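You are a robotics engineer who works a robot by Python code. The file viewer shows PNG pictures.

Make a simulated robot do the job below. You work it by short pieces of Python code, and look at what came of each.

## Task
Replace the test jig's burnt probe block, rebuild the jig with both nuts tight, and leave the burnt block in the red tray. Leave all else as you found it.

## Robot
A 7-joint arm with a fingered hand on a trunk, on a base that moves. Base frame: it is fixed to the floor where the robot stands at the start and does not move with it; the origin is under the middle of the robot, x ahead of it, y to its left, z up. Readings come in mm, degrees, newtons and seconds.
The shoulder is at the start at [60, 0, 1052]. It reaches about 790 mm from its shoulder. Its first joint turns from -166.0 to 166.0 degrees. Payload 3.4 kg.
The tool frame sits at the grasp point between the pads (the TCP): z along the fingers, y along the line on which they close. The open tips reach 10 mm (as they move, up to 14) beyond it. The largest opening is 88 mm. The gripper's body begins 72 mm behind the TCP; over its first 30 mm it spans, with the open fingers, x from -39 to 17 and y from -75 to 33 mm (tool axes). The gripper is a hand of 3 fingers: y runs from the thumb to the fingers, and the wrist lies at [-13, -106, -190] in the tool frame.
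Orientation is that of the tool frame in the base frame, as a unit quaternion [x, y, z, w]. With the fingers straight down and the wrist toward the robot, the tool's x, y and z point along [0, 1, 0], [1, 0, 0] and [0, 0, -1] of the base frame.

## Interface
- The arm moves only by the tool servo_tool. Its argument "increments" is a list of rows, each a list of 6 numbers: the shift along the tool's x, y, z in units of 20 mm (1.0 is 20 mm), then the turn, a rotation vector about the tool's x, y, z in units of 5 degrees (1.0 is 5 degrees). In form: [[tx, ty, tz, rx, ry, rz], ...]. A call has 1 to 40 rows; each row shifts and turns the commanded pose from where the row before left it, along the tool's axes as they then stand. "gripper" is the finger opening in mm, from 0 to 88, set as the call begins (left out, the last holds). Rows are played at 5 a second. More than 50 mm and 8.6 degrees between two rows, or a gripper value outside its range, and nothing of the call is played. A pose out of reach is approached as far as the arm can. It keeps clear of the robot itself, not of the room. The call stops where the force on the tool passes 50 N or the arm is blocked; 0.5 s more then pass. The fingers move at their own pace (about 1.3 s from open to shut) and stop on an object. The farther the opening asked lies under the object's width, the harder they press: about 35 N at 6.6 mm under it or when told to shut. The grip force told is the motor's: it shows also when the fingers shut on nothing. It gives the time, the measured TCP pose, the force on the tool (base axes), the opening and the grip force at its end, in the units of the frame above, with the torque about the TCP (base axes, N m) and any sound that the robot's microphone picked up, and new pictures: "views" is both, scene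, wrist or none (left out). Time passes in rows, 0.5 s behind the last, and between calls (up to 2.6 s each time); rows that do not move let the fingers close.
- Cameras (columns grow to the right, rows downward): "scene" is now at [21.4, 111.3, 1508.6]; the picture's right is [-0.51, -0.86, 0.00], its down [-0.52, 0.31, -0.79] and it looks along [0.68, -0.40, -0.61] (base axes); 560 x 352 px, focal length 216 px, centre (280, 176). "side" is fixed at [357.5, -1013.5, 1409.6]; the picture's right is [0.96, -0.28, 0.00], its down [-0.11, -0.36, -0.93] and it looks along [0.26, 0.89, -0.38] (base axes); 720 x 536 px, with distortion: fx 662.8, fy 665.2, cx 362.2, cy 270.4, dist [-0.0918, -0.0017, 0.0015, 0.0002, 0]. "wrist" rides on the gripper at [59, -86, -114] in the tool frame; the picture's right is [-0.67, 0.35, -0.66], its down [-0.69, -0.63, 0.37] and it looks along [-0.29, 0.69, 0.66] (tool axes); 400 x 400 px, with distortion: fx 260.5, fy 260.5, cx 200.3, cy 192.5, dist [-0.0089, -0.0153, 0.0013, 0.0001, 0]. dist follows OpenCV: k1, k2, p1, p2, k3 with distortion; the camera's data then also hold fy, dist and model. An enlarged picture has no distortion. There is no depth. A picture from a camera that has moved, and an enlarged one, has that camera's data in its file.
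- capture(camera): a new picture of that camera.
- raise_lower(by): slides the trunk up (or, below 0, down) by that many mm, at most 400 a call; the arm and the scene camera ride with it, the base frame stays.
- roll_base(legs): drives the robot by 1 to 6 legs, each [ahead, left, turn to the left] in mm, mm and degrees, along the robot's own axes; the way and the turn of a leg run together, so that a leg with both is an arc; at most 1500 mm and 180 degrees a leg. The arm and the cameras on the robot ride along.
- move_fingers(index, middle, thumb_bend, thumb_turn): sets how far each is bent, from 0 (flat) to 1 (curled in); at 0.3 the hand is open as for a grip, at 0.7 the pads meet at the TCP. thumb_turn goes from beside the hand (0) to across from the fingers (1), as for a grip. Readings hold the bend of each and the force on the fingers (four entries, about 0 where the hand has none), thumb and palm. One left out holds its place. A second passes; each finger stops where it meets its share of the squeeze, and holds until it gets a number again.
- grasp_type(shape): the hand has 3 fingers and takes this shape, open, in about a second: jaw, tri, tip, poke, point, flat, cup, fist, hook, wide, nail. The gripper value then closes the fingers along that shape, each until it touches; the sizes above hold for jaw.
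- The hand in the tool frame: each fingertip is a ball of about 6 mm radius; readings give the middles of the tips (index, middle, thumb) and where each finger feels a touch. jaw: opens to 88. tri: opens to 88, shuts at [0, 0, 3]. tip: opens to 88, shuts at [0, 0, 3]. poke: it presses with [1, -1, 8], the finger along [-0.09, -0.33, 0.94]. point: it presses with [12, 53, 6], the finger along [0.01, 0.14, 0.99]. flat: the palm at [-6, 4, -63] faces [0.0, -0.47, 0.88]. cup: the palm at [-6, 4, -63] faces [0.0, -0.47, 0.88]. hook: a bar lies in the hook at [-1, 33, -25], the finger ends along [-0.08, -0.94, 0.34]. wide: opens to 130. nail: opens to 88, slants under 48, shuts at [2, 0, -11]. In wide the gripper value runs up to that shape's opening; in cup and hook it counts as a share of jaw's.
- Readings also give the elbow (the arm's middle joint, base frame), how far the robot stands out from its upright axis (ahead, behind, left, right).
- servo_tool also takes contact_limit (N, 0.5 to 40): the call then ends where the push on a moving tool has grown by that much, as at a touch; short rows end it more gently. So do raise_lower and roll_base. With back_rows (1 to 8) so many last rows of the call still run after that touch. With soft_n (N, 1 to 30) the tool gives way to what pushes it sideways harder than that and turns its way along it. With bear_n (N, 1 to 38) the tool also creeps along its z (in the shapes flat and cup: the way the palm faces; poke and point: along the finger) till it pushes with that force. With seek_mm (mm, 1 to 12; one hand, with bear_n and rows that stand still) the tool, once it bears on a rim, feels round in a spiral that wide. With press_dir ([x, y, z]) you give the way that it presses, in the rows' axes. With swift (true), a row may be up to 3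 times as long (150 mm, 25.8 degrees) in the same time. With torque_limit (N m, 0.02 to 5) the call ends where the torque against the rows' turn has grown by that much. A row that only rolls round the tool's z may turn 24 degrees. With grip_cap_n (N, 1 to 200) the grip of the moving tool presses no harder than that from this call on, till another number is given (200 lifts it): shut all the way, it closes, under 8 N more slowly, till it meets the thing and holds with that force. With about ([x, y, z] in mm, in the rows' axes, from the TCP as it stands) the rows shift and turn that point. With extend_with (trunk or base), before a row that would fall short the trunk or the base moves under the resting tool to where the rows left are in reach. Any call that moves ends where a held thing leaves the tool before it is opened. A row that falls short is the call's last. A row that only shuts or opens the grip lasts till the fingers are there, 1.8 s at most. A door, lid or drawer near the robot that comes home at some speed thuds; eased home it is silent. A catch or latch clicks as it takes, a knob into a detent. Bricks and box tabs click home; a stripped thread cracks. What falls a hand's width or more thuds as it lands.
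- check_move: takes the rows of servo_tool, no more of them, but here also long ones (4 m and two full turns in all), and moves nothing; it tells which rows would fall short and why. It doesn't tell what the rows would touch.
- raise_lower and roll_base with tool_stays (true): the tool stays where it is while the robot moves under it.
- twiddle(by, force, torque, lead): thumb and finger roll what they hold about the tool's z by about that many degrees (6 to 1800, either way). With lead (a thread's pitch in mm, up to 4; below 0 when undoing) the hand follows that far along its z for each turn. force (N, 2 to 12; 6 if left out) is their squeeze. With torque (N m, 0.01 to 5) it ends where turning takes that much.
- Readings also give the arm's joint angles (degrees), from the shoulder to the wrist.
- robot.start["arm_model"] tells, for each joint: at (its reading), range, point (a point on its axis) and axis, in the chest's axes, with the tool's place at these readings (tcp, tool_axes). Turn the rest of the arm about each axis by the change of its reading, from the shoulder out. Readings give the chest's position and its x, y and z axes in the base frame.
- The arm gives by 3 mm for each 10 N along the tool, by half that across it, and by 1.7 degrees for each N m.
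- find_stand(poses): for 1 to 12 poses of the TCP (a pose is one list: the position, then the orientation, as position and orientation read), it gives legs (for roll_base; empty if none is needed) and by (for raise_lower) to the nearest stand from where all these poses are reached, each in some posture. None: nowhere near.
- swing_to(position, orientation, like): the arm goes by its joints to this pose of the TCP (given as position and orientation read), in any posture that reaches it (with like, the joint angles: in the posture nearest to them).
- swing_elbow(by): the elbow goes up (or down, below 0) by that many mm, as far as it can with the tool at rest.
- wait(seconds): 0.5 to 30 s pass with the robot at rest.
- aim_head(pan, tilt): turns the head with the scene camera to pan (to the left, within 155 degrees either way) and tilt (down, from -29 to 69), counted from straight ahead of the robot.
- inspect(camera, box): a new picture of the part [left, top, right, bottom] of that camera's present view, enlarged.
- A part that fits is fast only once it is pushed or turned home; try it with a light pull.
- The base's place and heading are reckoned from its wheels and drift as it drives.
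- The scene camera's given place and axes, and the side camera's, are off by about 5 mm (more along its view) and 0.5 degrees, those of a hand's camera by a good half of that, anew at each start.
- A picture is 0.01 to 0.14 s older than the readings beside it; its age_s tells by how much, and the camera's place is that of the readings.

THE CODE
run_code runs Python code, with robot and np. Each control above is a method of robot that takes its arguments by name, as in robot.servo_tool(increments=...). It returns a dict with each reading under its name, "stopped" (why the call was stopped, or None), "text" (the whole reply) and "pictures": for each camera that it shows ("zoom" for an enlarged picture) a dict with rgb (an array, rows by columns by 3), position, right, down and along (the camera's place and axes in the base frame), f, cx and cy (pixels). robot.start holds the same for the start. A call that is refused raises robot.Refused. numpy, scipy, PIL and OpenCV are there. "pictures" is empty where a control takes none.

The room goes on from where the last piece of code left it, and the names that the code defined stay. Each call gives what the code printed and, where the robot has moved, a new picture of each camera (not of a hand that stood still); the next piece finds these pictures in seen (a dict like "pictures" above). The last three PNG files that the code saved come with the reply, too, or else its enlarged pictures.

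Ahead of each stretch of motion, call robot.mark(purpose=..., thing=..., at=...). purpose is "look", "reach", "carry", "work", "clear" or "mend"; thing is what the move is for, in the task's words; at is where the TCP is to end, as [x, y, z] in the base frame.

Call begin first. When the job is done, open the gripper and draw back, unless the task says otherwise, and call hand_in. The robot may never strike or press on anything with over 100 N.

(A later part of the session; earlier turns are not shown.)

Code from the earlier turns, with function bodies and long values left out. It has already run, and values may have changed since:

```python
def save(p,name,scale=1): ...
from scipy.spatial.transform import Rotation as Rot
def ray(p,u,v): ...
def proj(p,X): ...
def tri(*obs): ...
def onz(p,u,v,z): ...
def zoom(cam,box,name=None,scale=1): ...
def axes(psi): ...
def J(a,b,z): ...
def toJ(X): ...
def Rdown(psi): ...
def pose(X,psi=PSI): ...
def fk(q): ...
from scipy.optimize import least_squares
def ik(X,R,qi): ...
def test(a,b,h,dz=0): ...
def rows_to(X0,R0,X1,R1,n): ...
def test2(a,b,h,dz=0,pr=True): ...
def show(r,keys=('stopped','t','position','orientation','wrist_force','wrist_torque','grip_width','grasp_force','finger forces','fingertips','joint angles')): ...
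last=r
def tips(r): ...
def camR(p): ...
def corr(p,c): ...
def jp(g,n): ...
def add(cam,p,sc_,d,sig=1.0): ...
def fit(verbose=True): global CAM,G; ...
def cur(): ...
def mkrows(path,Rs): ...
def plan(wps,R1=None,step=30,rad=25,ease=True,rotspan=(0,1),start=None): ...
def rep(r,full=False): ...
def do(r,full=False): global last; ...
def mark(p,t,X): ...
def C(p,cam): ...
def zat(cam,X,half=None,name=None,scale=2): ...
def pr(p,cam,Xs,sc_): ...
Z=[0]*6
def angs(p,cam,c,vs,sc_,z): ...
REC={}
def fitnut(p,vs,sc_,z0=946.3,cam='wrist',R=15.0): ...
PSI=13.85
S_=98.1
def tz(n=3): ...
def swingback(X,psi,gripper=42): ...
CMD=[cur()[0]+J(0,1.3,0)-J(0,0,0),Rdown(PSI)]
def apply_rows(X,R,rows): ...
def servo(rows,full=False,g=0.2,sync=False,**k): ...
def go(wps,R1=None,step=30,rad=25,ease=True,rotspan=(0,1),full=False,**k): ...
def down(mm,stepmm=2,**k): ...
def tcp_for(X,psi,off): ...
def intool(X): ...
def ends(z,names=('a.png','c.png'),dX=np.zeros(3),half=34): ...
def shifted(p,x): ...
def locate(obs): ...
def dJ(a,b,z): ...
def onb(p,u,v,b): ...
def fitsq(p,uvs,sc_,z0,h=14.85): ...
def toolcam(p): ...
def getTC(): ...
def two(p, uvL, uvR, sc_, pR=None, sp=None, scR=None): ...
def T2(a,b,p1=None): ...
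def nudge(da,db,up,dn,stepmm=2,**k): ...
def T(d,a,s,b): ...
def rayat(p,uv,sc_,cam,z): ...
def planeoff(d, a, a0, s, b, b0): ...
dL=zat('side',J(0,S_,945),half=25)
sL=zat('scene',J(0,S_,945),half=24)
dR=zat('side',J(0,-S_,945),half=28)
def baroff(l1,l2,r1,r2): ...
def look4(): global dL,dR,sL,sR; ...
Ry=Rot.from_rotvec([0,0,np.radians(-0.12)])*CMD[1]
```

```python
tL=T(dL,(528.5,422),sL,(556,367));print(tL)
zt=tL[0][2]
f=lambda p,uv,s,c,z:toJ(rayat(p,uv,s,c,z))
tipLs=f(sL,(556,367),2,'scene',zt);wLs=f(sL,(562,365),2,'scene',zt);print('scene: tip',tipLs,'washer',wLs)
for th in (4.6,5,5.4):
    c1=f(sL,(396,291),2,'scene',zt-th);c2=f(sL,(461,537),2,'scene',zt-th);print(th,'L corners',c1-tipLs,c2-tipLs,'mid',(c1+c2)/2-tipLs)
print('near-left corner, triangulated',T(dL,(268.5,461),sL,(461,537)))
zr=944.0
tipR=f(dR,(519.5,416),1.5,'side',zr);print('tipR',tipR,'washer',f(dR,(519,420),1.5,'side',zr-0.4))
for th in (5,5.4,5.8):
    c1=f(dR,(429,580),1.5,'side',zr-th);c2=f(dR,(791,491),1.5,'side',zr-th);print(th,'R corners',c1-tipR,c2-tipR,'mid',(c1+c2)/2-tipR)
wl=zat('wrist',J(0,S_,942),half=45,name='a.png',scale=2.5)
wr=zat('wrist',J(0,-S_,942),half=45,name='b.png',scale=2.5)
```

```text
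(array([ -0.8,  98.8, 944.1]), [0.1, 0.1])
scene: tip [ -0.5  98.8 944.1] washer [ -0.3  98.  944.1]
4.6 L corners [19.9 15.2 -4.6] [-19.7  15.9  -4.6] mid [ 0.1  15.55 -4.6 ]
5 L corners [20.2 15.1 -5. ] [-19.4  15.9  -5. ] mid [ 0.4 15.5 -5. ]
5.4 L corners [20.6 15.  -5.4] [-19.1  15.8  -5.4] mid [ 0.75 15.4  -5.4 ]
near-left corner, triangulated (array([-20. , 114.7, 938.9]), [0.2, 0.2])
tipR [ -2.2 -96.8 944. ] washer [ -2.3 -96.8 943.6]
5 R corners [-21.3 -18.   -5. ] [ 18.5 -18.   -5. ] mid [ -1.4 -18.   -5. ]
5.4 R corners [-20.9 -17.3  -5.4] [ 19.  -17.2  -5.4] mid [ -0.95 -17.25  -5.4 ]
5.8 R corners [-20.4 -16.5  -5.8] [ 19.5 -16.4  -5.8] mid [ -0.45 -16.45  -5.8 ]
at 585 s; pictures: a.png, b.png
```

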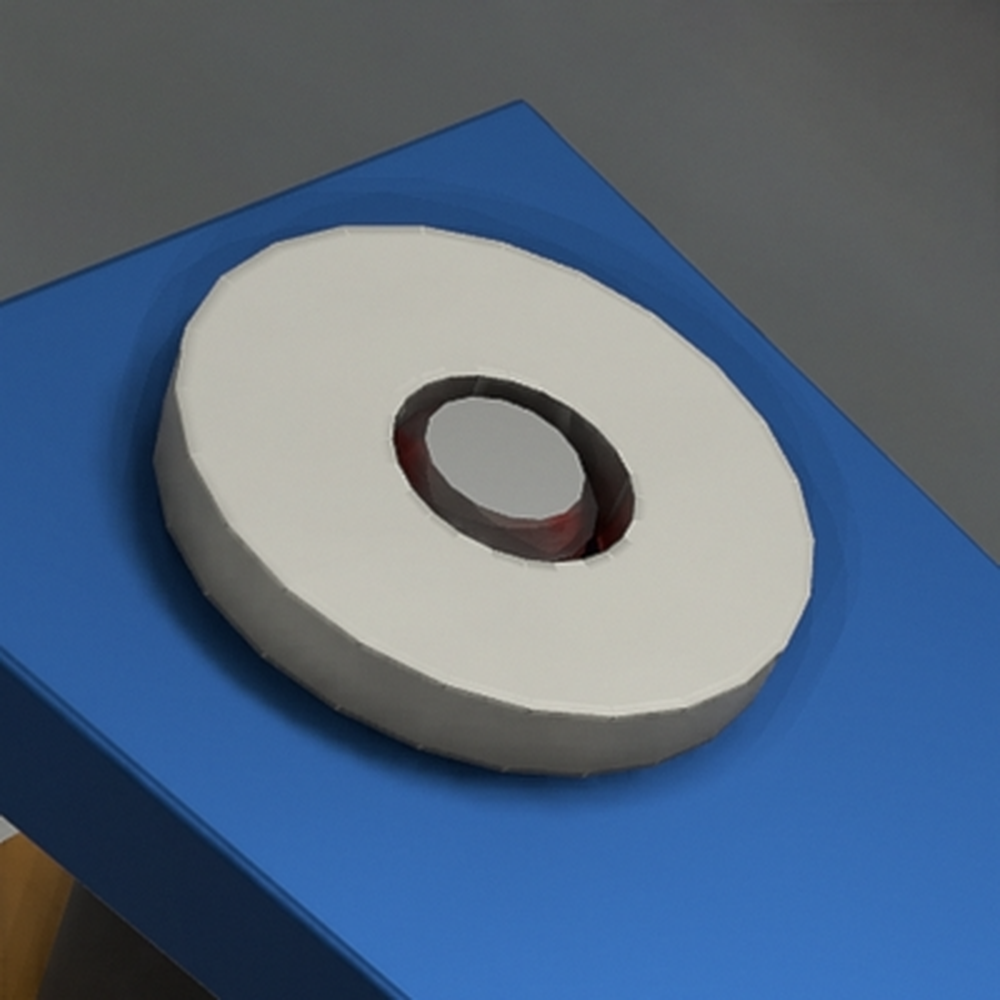

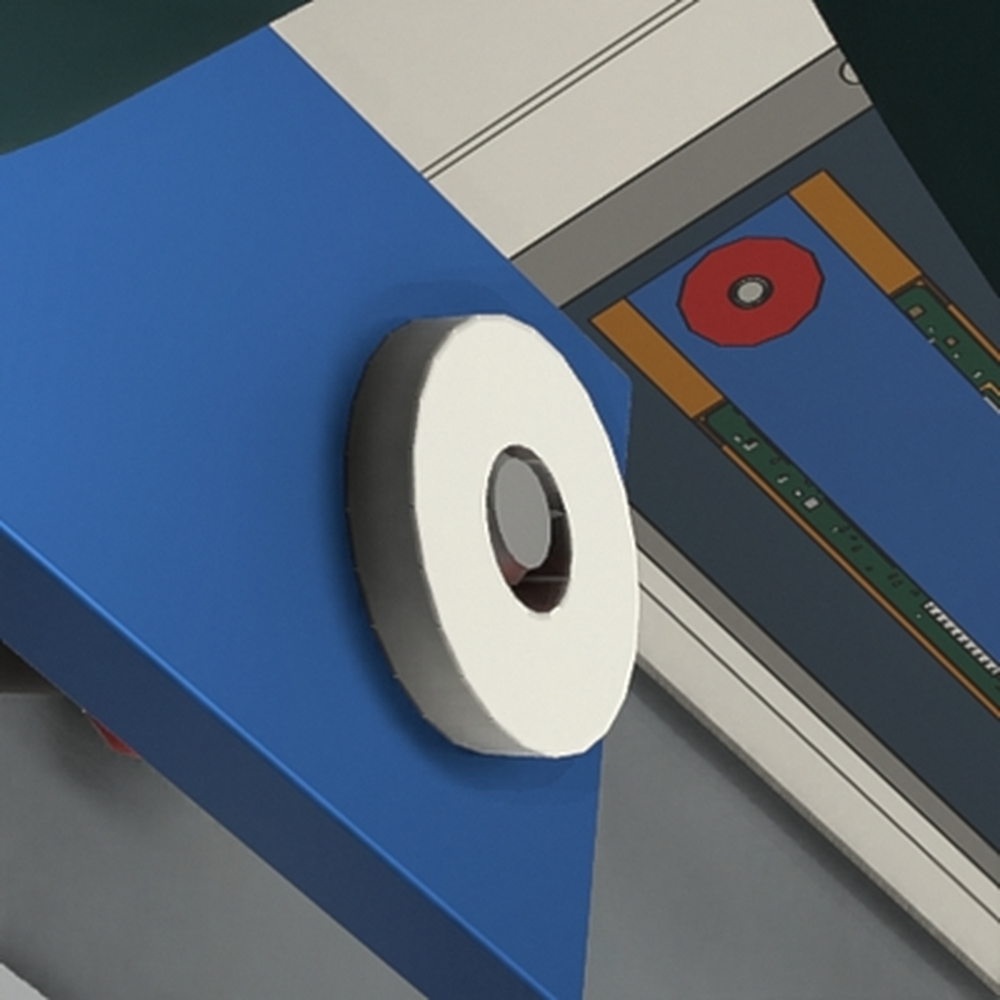

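```python
Ry=Rot.from_rotvec([0,0,np.radians(0.35)])*CMD[1]
X1=CMD[0]+dJ(0.3,0.85,0.5)
r1=mkrows([CMD[0],X1],[CMD[1],Ry])
u=Ry.inv().apply([0,0,-2.0])/20
r=servo(r1+[Z]+[[float(u[0]),float(u[1]),float(u[2]),0,0,0]]*8,contact_limit=4,g=0)
if r['stopped']: CMD[0]=np.array([X1[0],X1[1],cur()[0][2]])
look4()
```

```text
t 587.5 J [  0.7   1.5 923.6] yaw 14.0 tilt(a,b) [0.02 0.16] F(abz) [ 2.4  0.8 -0.9] T [0.01, -0.01, -0.08] w 30.3 gf 20.2 stop stopped in row 10: the force on the tool changed by as much as was asked; the commanded pose now lies on the row's line, as far along as the tool got
   ['touch: [[4.4, 17.9, 3.4], [-10.0, 17.8, 3.2], [-1.5, -21.9, 3.4]]', "joints allow a turn about the tool's z of: [170.0, -160.0]", "stopped in row 10: the force on the tool changed by as much as was asked; the commanded pose now lies on the row's line, as far along as the tool got"]
   cmd [  0.8   1.6 923.6] meas-cmd [-0.1 -0.1  0. ]
at 588 s; pictures: scene, wrist, side, a.png, b.png, c.png
```

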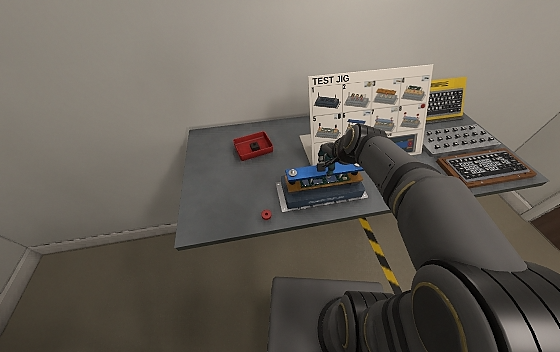

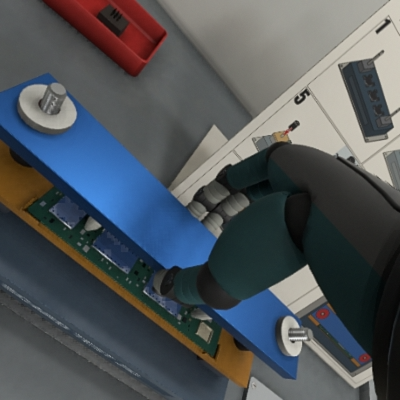

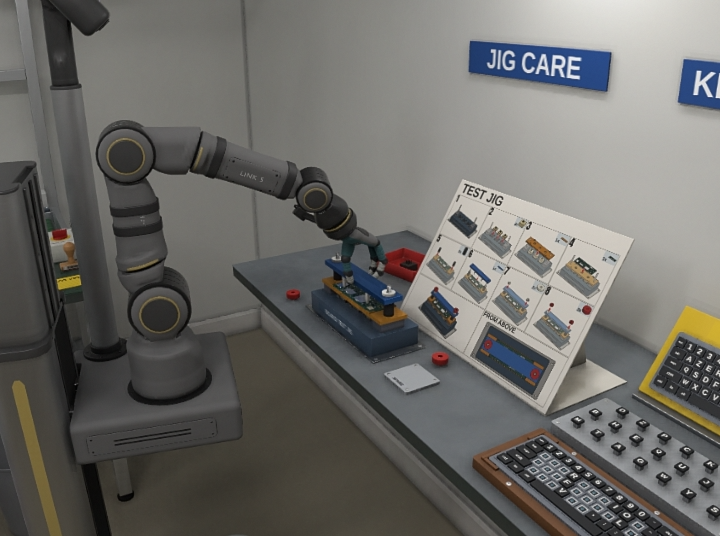

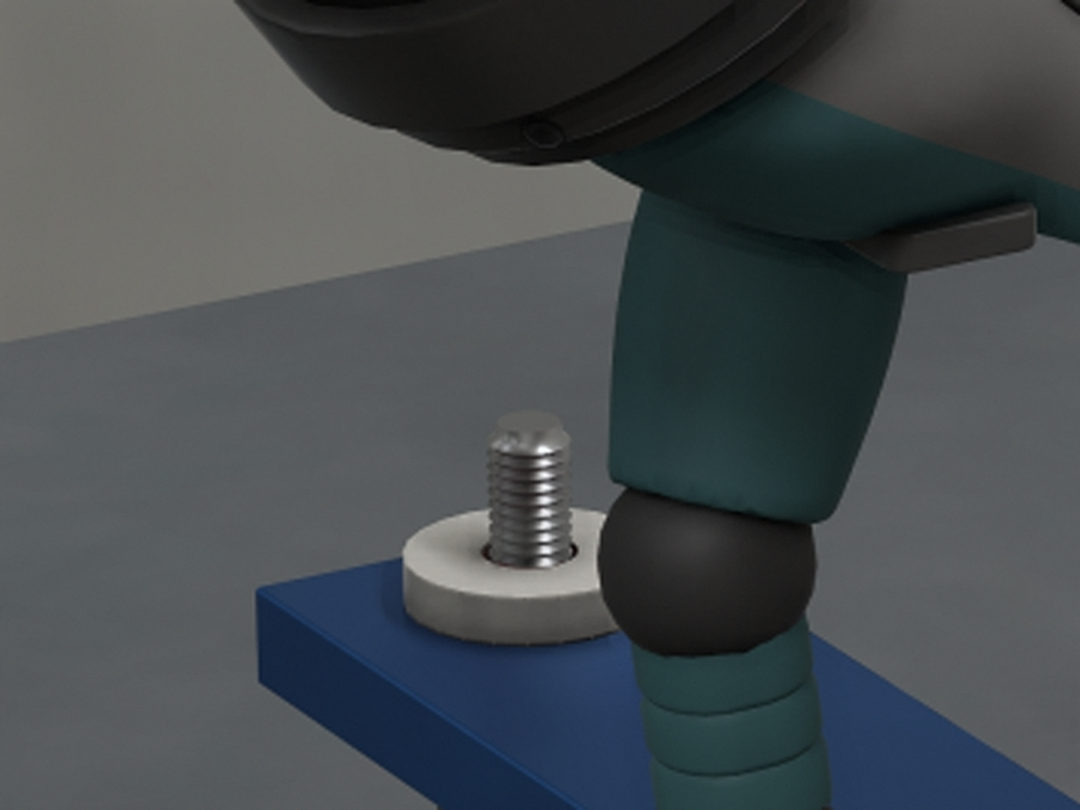

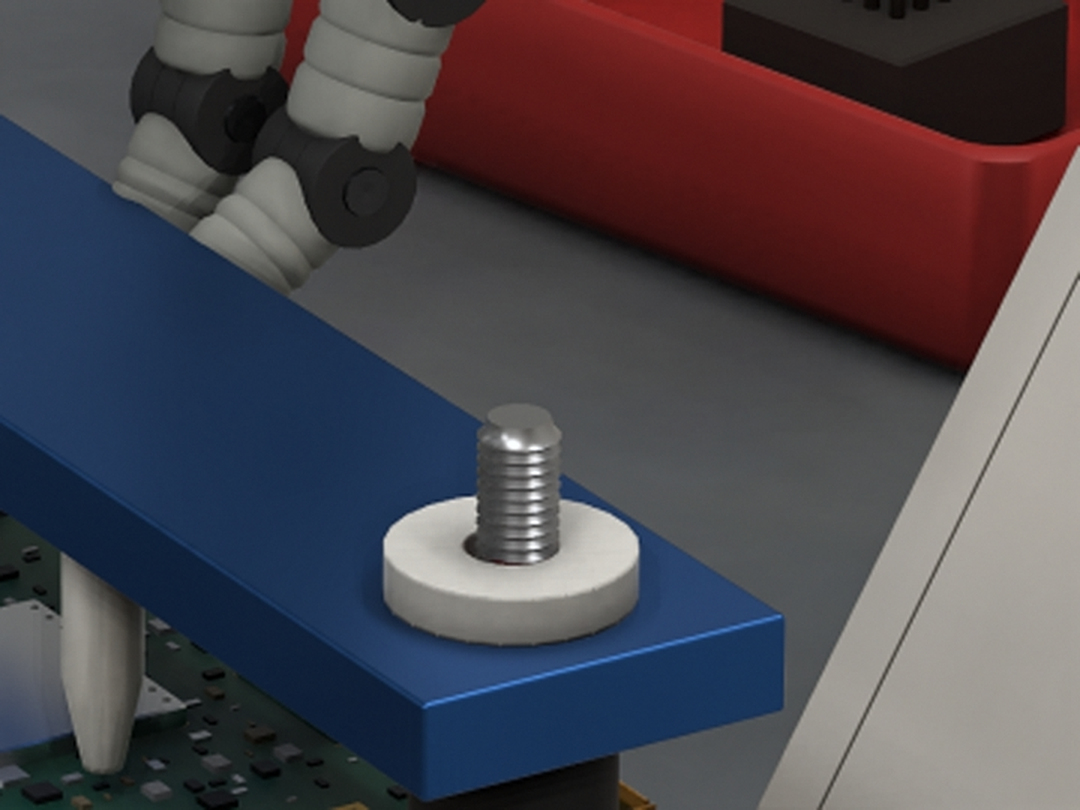

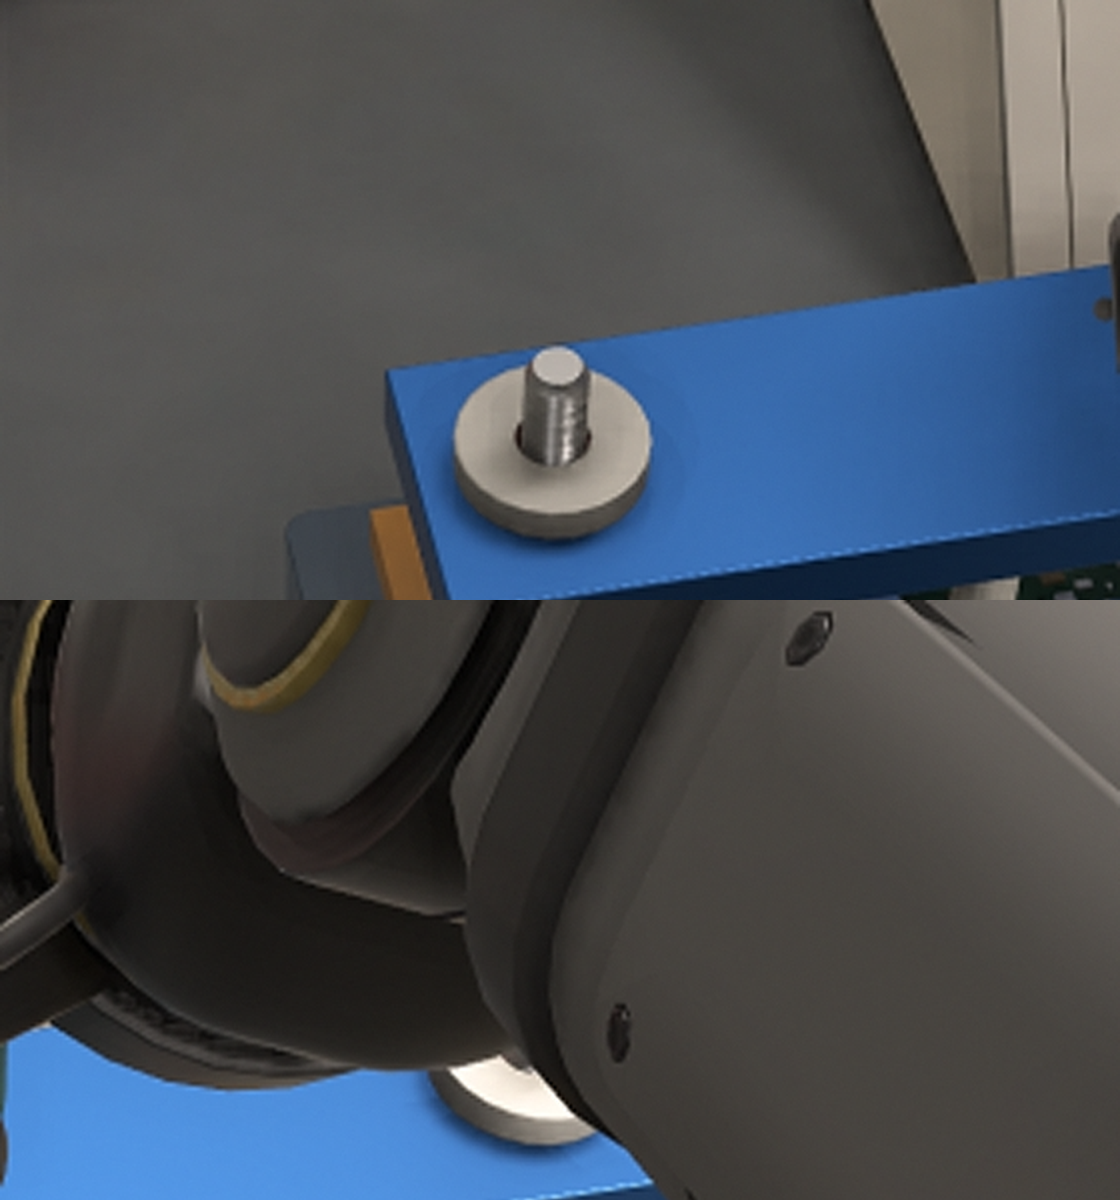

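```python
for k,v in REC.items():
    try:
        if np.shape(v)==(3,): print(k,toJ(v))
        else: print(k,v)
    except Exception: print(k,'...')
mark('clear','blue bar',J(0,1.5,975))
servo([Z]*2,gripper=56)
go([J(0,1.5,975)],step=25)
mark('reach','left nut',J(-63.5,188,834))
do(robot.grasp_type(shape='tip'))
d=zat('side',J(0,0,915),half=70,name='a.png',scale=1.5)
s=zat('scene',J(-63.5,188,835),half=24,name='b.png',scale=2)
d2=zat('side',J(-63.5,188,835),half=25,name='c.png',scale=1.5)
```

```text
nutL_put [-712.7  246.4  832.9]
nutL [-62.2 188.  834. ]
nutR_tcp [  42.4 -199.7  835.2]
bar_grip ...
bar_put ...
spacL_grip ...
spacL_put ...
spacR_grip ...
spacR_put ...
plate_grip ...
plate_put ...
burnt_grip ...
bar_tool0 [-0.25 -0.27 -7.37  0.18]
t 590.0 J [ -0.6   1.4 922.1] yaw 14.1 tilt(a,b) [0.02 0.16] F(abz) [ 0.9 -0.2 -0.1] T [0.03, -0.02, -0.01] w 57.3 gf 0.1 stop None
   ['mean force: [0.52, 0.05, -0.03]', "joints allow a turn about the tool's z of: [170.0, -160.0]"]
   cmd [  0.9   1.7 923.6] meas-cmd [-1.5 -0.3 -1.5]
t 591.4 J [ -0.3   0.9 976.8] yaw 14.1 tilt(a,b) [0.02 0.16] F(abz) [0.3 0.2 0.9] T [0.02, 0.01, 0.01] w 57.3 gf 0.0 stop None
   ["joints allow a turn about the tool's z of: [130.0, -130.0]"]
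   cmd [ -0.1   1.4 975.4] meas-cmd [-0.2 -0.5  1.4]
t 592.3 J [ -0.4   0.7 976.9] yaw 14.1 tilt(a,b) [0.02 0.16] F(abz) [-0.6 -0.4  0.3] T [0.0, 0.02, 0.02] w 78.0 gf 0.0 stop None
at 594 s; pictures: scene, wrist, side, a.png, b.png, c.png
```

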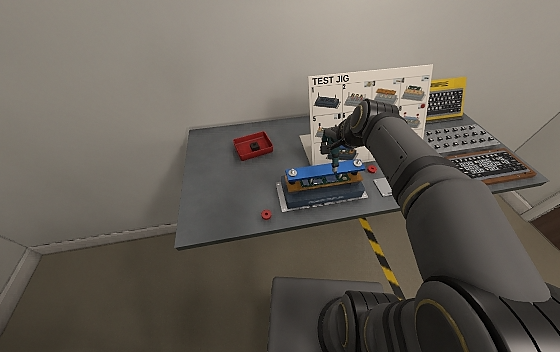

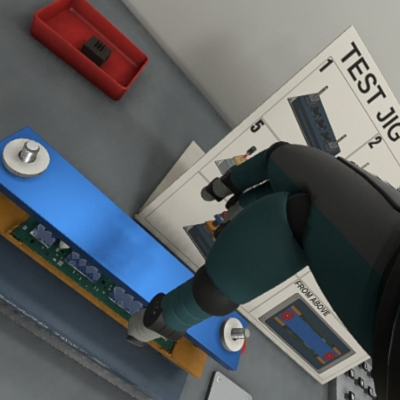

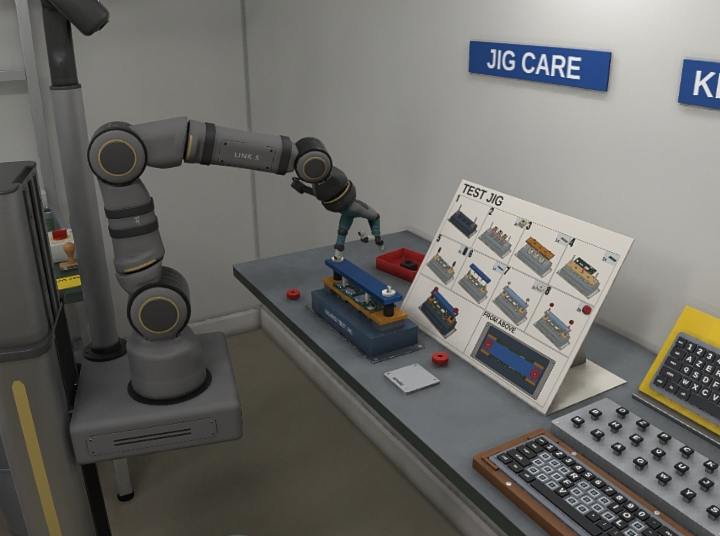

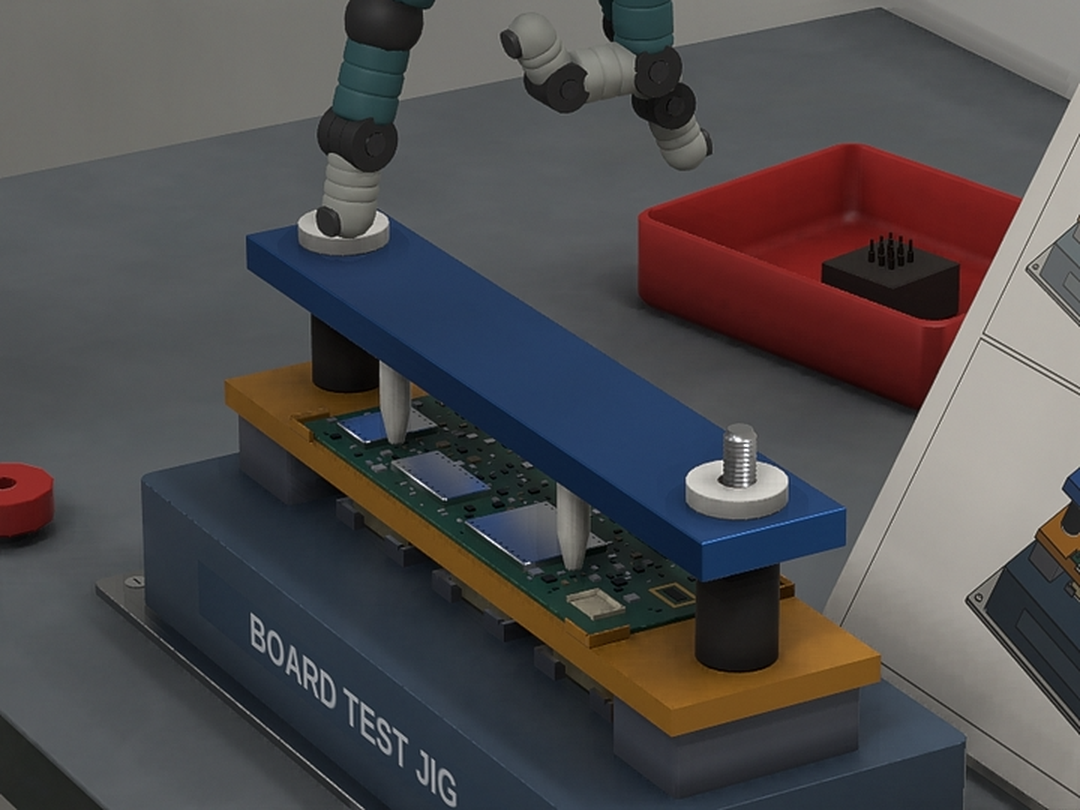

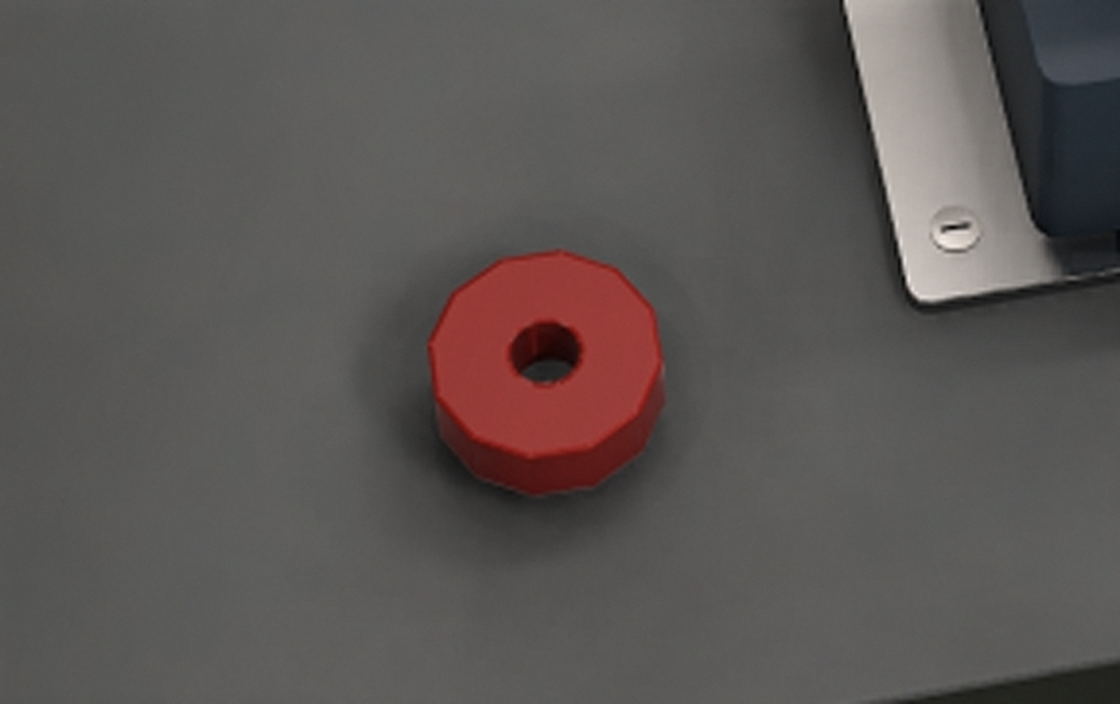

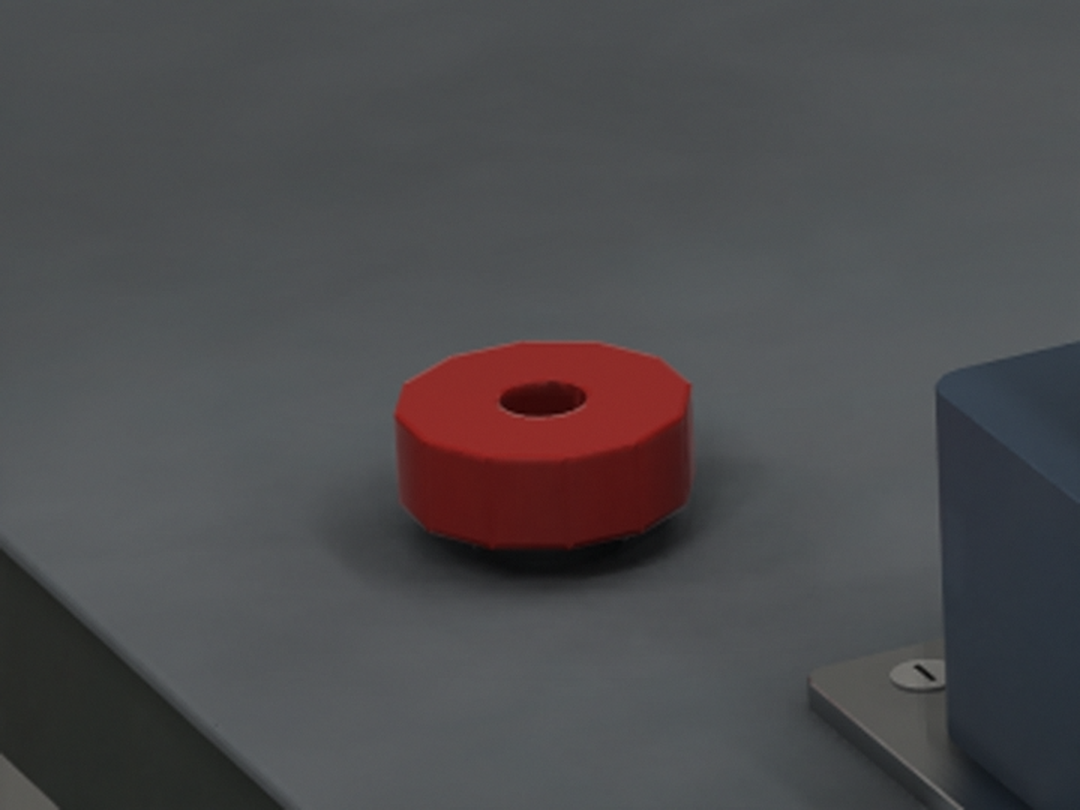

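```python
print(T(d2,(543,399),s,(546,353)))
vs=[(559,250),(617,266),(654,309),(661,365),(639,417),(590,450),(529,456),(472,438),(437,396),(430,343),(452,291),(499,259)]
x=fitnut(s,vs,2,z0=835.4,cam='scene')
ph=np.degrees(x[3])%30
cands=[ph+15+30*k for k in (-2,-1,0,1)];print(cands)
psiL=min(cands,key=lambda c:abs(c-PSI));print(psiL)
X=J(-62.6,187.8,852)
rows=plan([J(-45,150,975),J(-62.6,187.8,915),X],Rdown(psiL),30,40,True,(0,0.8),start=tuple(CMD))
rows2=plan([J(-45,150,975),J(-62.6,187.8,915),J(-62.6,187.8,833.5)],Rdown(psiL),30,40,True,(0,0.8),start=tuple(CMD))
print(robot.check_move(increments=rows2)['text'])
```

```text
(array([-62.5, 189.1, 835.4]), [0.0, 0.0])
free [-60.9 189.1 832.9] phase 27.1 rms 0.76 | at z0 [-62.3 189.  835.4]
[np.float64(-17.945732651203784), np.float64(12.054267348796216), np.float64(42.054267348796216), np.float64(72.05426734879622)]
12.054267348796216
every row is in reach
fingertips at the last pose, as now bent (base frame): [[631.0, 295.0, 831.0], [583.0, 276.0, 873.0], [535.0, 275.0, 832.0]]
at 596 s; pictures: scene, wrist, side
```

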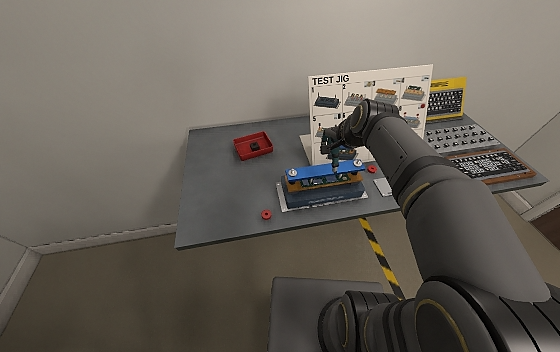

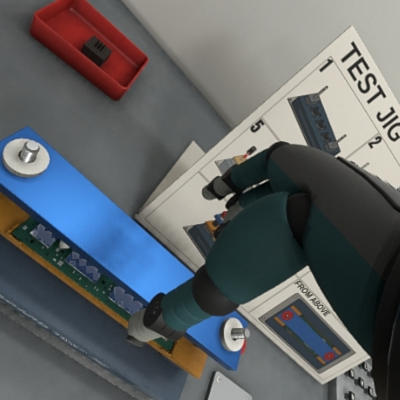

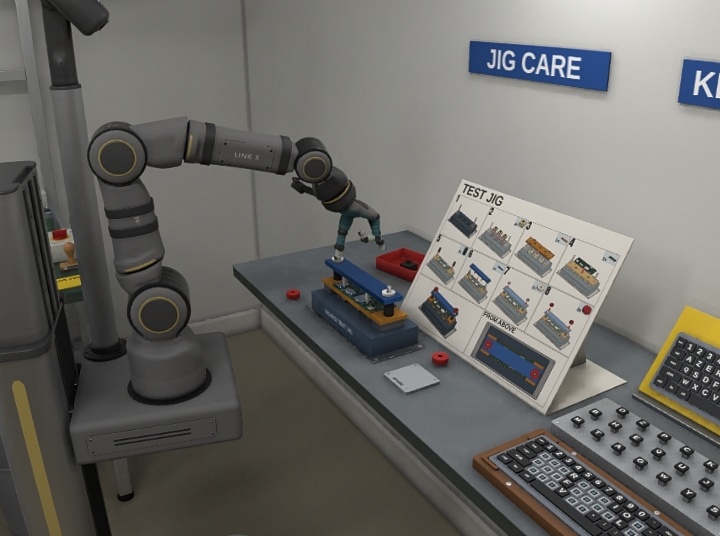

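```python
X=J(-62.4,188.4,850)
mark('reach','left nut',J(-62.4,188.4,833.5))
go([J(-45,150,975),J(-62.4,188.4,915),X],R1=Rdown(psiL),step=30,rad=40,rotspan=(0,0.8),gripper=44,g=0.05)
print(last['fingertips'],last['joint angles'])
w=zat('wrist',J(-62.4,188.8,835.4),half=45,name='a.png',scale=2.5)
d2=zat('side',J(-62.5,189,842),half=25,name='c.png',scale=1.5)
```

```text
t 599.6 J [-61.9 189.6 848.6] yaw 11.9 tilt(a,b) [0.02 0.16] F(abz) [1.  0.6 0.7] T [-0.03, 0.0, 0.02] w 43.6 gf 0.0 stop None
   ["joints allow a turn about the tool's z of: [10.0, -20.0]"]
   cmd [-62.4 188.5 849.9] meas-cmd [ 0.5  1.1 -1.3]
[[-0.5, 27.8, 2.8], [-8.4, -3.1, -40.2], [-0.2, -29.3, 2.6]] [13.5, -20.8, 55.5, 139.2, -5.7, 20.9, 37.8]
at 600 s; pictures: scene, wrist, side, a.png, c.png
```

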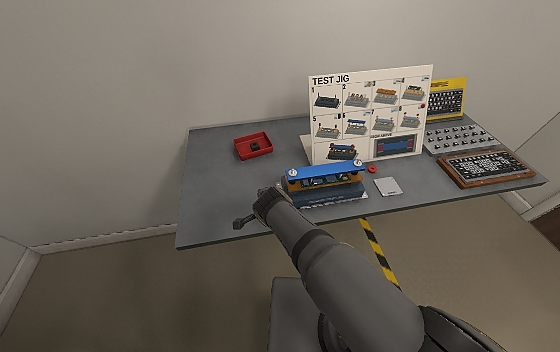

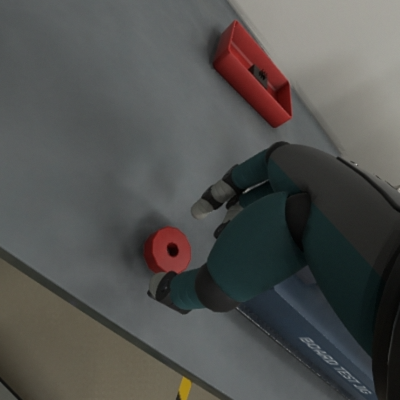

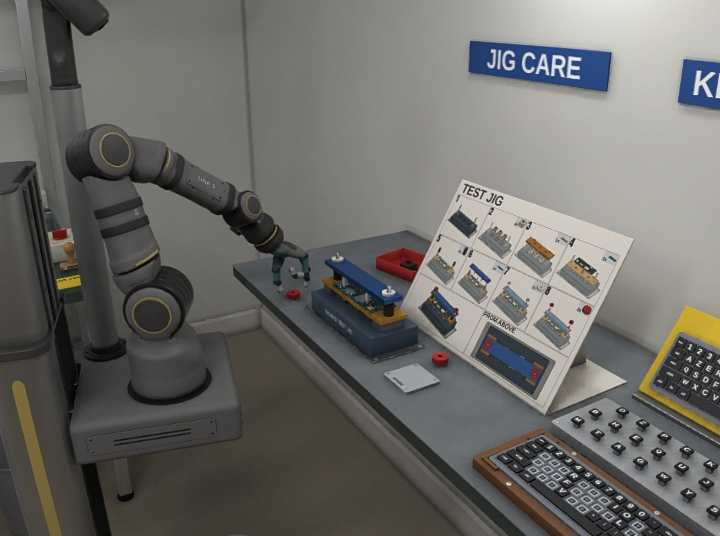

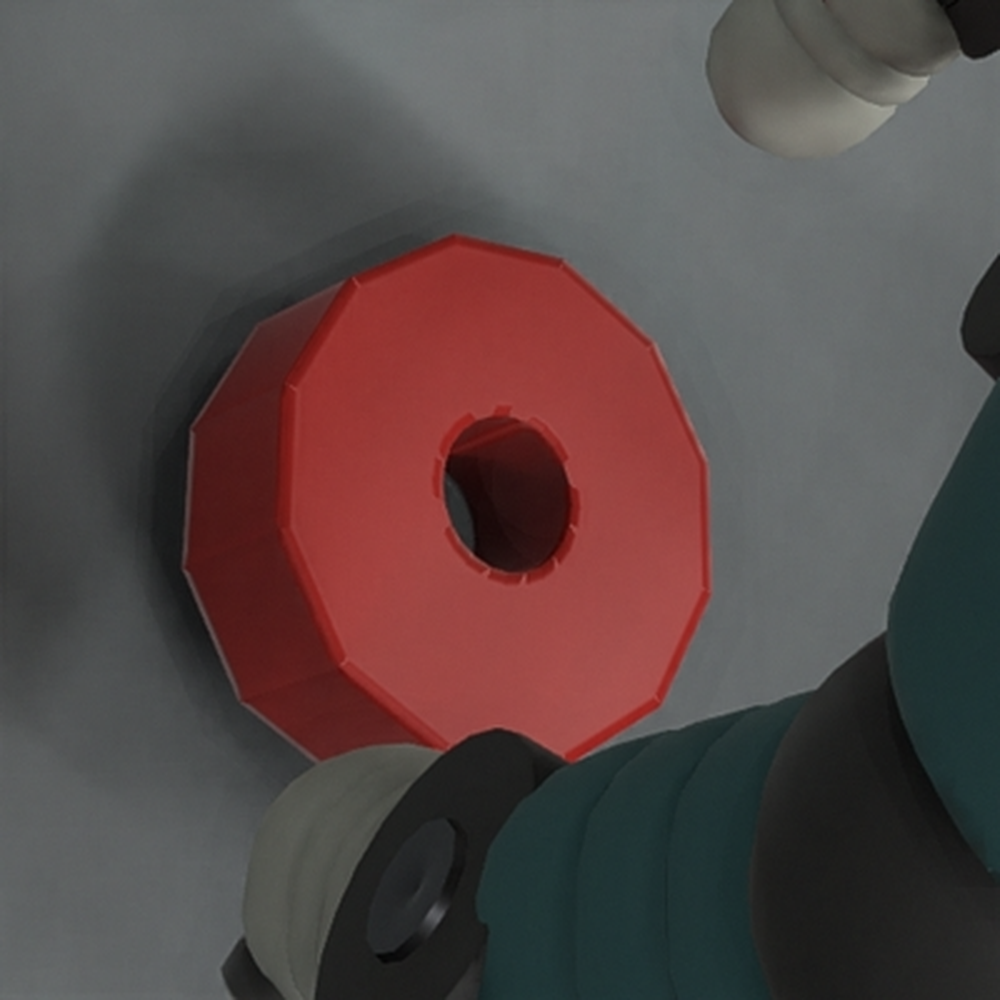

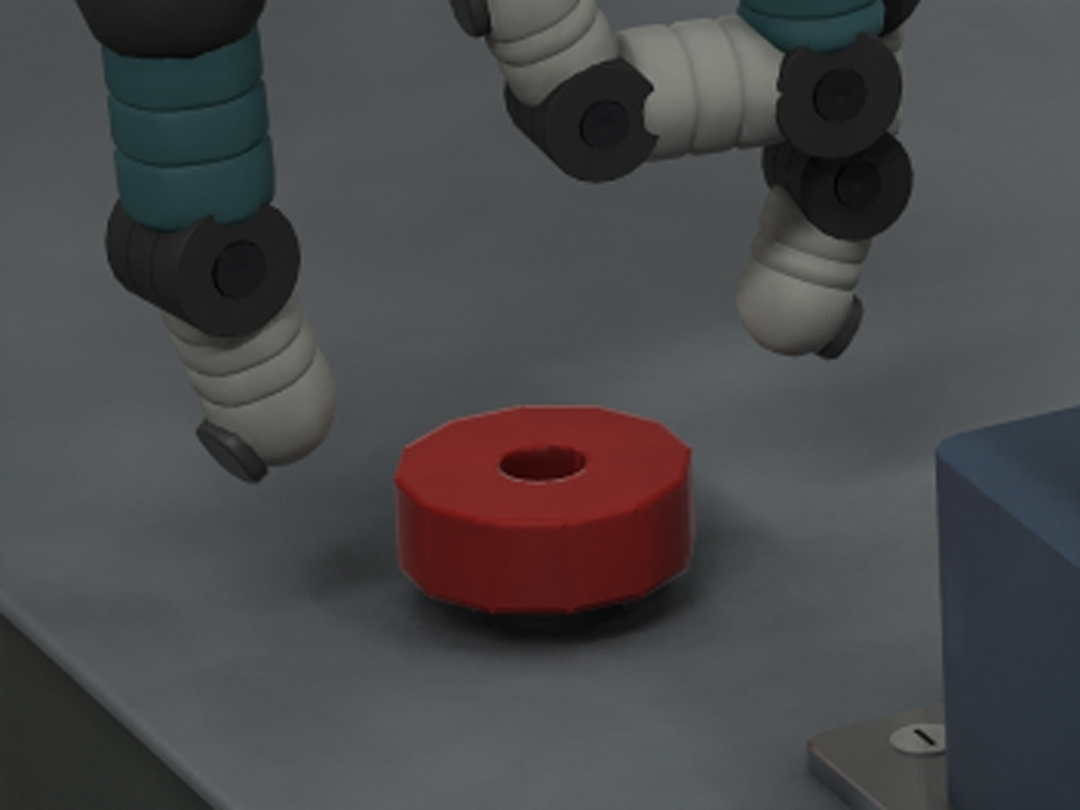

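```python
def nut_tool(p,vs,sc_,z0,R=15.0,tilt=False):
    q=toolcam(p);vs=np.array(vs)/sc_
    def hit(u,v):
        o,dd=ray(q,u,v);return o+dd*(z0-o[2])/dd[2]
    P0=np.array([hit(u,v) for u,v in vs])
    c=np.linalg.lstsq(np.c_[2*P0[:,:2],np.ones(len(P0))],(P0[:,:2]**2).sum(1),rcond=None)[0]
    an=np.arctan2(P0[:,1]-c[1],P0[:,0]-c[0]);ph=np.angle(np.exp(12j*an).mean())/12;k=np.round((an-ph)/(np.pi/6))
    def f(x):
        Rm=Rot.from_rotvec([x[4],x[5],0]) if tilt else Rot.identity()
        return np.concatenate([proj(q,x[:3]+Rm.apply([R*np.cos(x[3]+kk*np.pi/6),R*np.sin(x[3]+kk*np.pi/6),0]))-v for kk,v in zip(k,vs)])
    s=least_squares(f,[c[0],c[1],z0,ph]+([0,0] if tilt else []))
    print('tool: free',s.x[:3].round(1),'phase',round(np.degrees(s.x[3])%30,1),'tilt',np.degrees(s.x[4:]).round(1),'rms',np.sqrt((s.fun**2).mean()).round(2),'| at z0',c[:2].round(1),'r',np.sqrt(c[2]+c[0]**2+c[1]**2).round(2))
    return s.x
vs=[(455,235),(562,259),(655,343),(708,462),(711,592),(661,706),(341,665),(282,527),(286,386),(355,278)]
nut_tool(w,vs,2.5,13.5);nut_tool(w,vs,2.5,13.5,tilt=True)
x=fitnut(w,vs,2.5,z0=835.4);print(intool(x[:3]))
```

```text
tool: free [-1.   1.  14.3] phase 14.3 tilt [] rms 0.42 | at z0 [-0.6  0.5] r 14.91
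tool: free [-1.1  1.1 14.5] phase 14.3 tilt [-0.3 -0. ] rms 0.4 | at z0 [-0.6  0.5] r 14.91
free [-62.3 188.8 836.3] phase 27.4 rms 0.42 | at z0 [-61.8 188.3 835.4]
[-0.9 -0.4 12.3]
at 600 s; pictures: none, as the robot has not moved
```

```python
X=CMD[0]+CMD[1].apply([-0.7,0.2,0]);X[2]=834.2
mark('reach','left nut',X)
go([X],R1=Rdown(psiL),step=8,g=0)
servo([Z]*4,gripper=0,grip_cap_n=8)
print(last['grip_width'],last['finger forces'],last['fingertips'],last['wrist_force'])
w=zat('wrist',J(-62.4,188.8,835.4),half=45,name='a.png',scale=2.5)
d2=zat('side',J(-62.5,189,842),half=25,name='c.png',scale=1.5)
```

```text
t 600.7 J [-59.3 188.4 834.4] yaw 11.9 tilt(a,b) [0.02 0.16] F(abz) [ 0.2 -0.3 -0.3] T [-0.01, 0.02, 0.01] w 43.6 gf 0.0 stop None
   ["joints allow a turn about the tool's z of: [10.0, -10.0]"]
   cmd [-62.2 187.8 834.2] meas-cmd [2.9 0.6 0.2]
t 602.8 J [-59.3 188.3 834.4] yaw 11.9 tilt(a,b) [0.02 0.16] F(abz) [-0.5 -0.6 -0.7] T [0.02, 0.0, 0.03] w 23.3 gf 7.9 stop None
   ['mean force: [0.14, -0.24, -0.08]', 'touch: [[-0.3, 14.5, 3.3], -, [0.2, -13.9, 1.9]]', "joints allow a turn about the tool's z of: [10.0, -10.0]"]
   cmd [-62.2 187.8 834.2] meas-cmd [2.9 0.5 0.2]
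23.3 [6.7, 0.1, 0.0, 0.1, 6.7, 0.0] [[0.3, 17.4, 3.0], [-7.0, -2.4, -46.7], [0.2, -18.0, 2.0]] [-0.3, -0.7, -0.7]
at 603 s; pictures: scene, wrist, side, a.png, c.png
```

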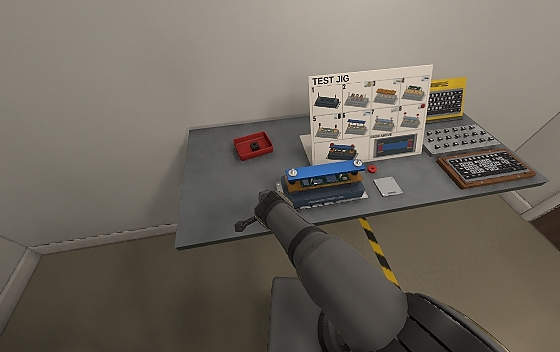

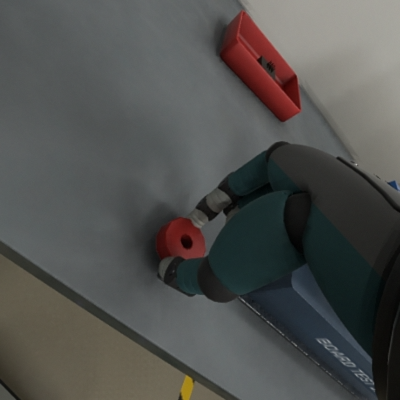

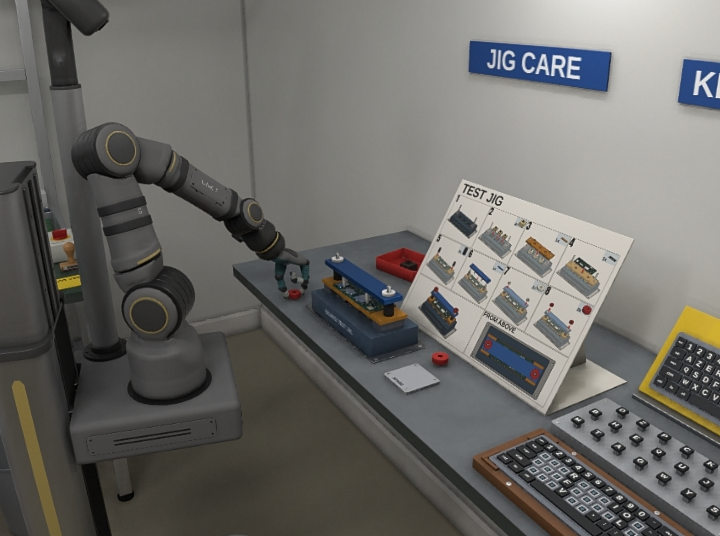

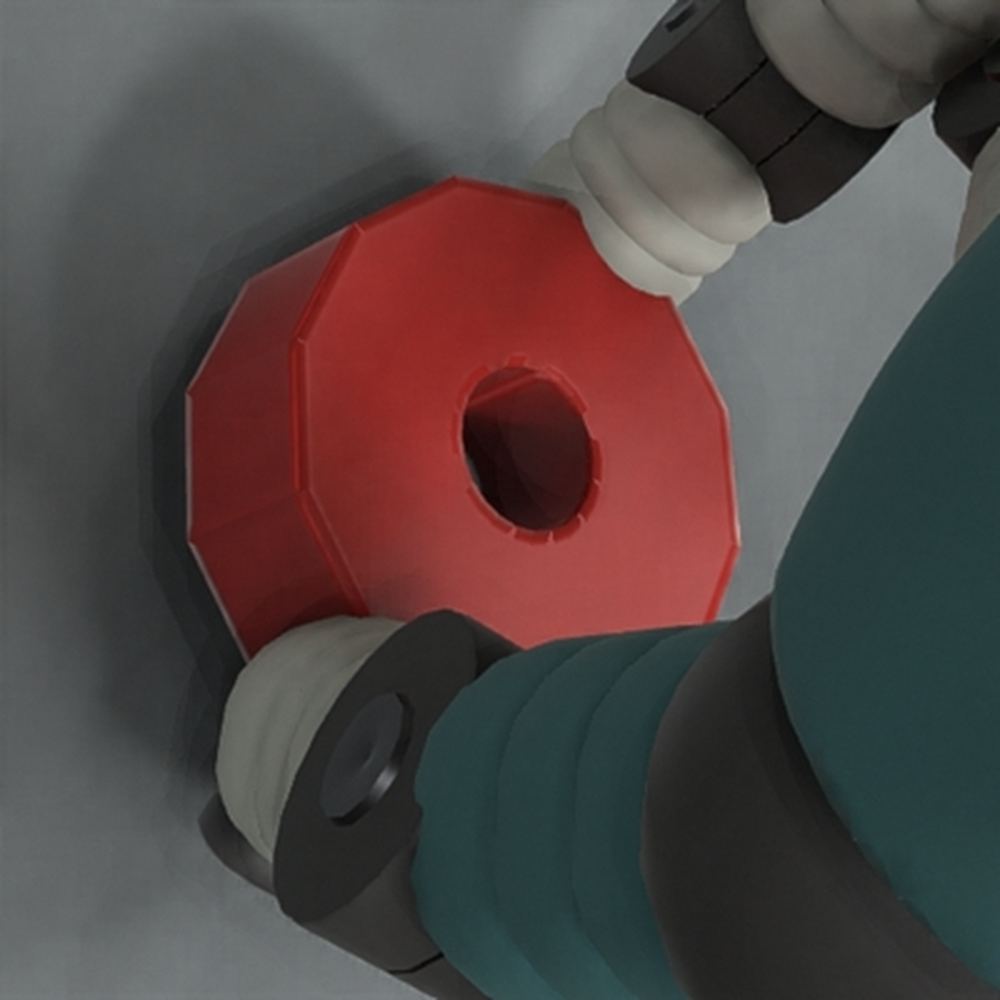

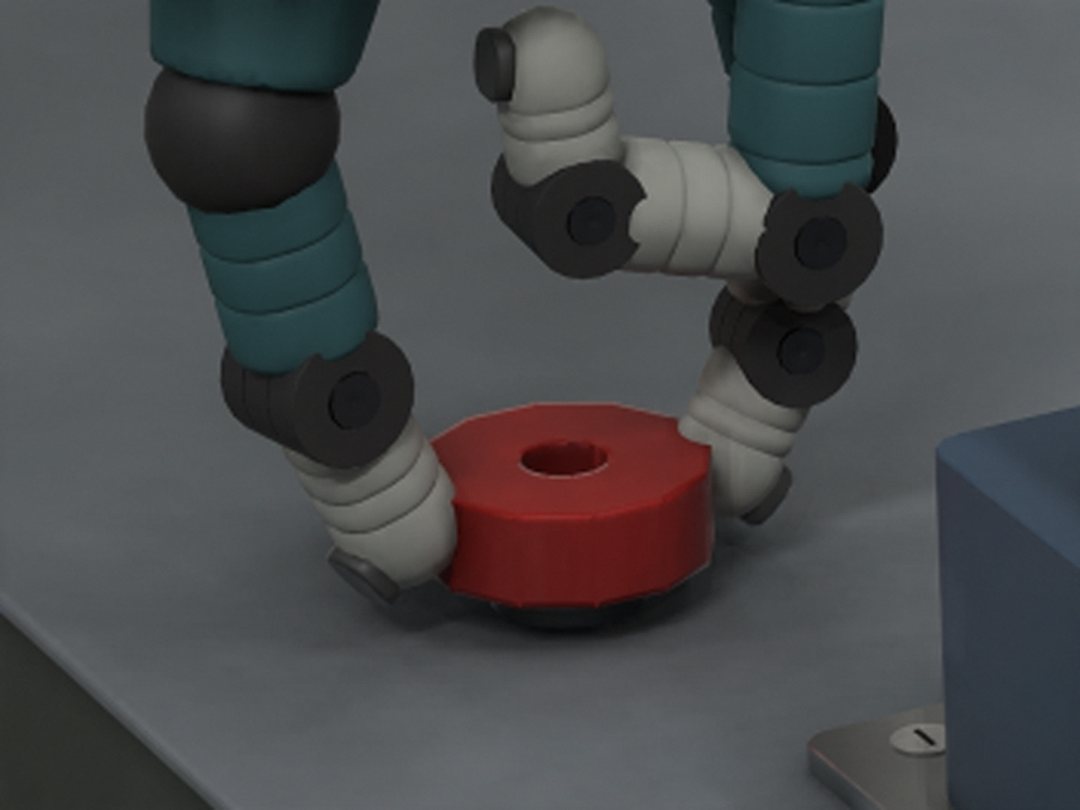

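```python
vs=[(455,176),(357,225),(293,342),(297,490),(727,410),(740,545)]
nut_tool(w,vs,2.5,-1.5)
X=J(0.0,99.0,961)
mark('carry','left nut',X)
go([J(-61,188,905),J(-30,140,978),J(0,99,978),X],R1=Rdown(PSI),step=24,rad=25,g=0.05)
print(last['grip_width'],last['finger forces'],last['fingertips'],last['wrist_force'])
w=zat('wrist',J(0,99,955),half=50,name='a.png',scale=2.5)
dL=zat('side',J(0,S_,945),half=25,name='b.png',scale=1.5);sL=zat('scene',J(0,S_,945),half=24,name='c.png',scale=2)
```

```text
tool: free [ 0.6  1.3 -1. ] phase 11.6 tilt [] rms 0.7 | at z0 [0.8 0.8] r 14.99
t 606.0 J [ -0.5  98.8 961.5] yaw 13.4 tilt(a,b) [0.11 0.23] F(abz) [ 1.   0.2 -0.2] T [-0.02, -0.01, 0.02] w 23.9 gf 8.0 stop None
   ['touch: [[0.2, 13.0, 3.0], -, [0.6, -13.7, 1.8]]', "joints allow a turn about the tool's z of: [120.0, -150.0]"]
   cmd [ -0.  99. 961.] meas-cmd [-0.5 -0.2  0.5]
23.9 [7.0, 0.0, 0.1, 0.1, 6.9, 0.0] [[0.3, 17.4, 3.0], [-7.1, -2.3, -49.3], [-0.1, -17.9, 2.6]] [0.9, 0.4, -0.2]
at 606 s; pictures: scene, wrist, side, a.png, b.png, c.png
```

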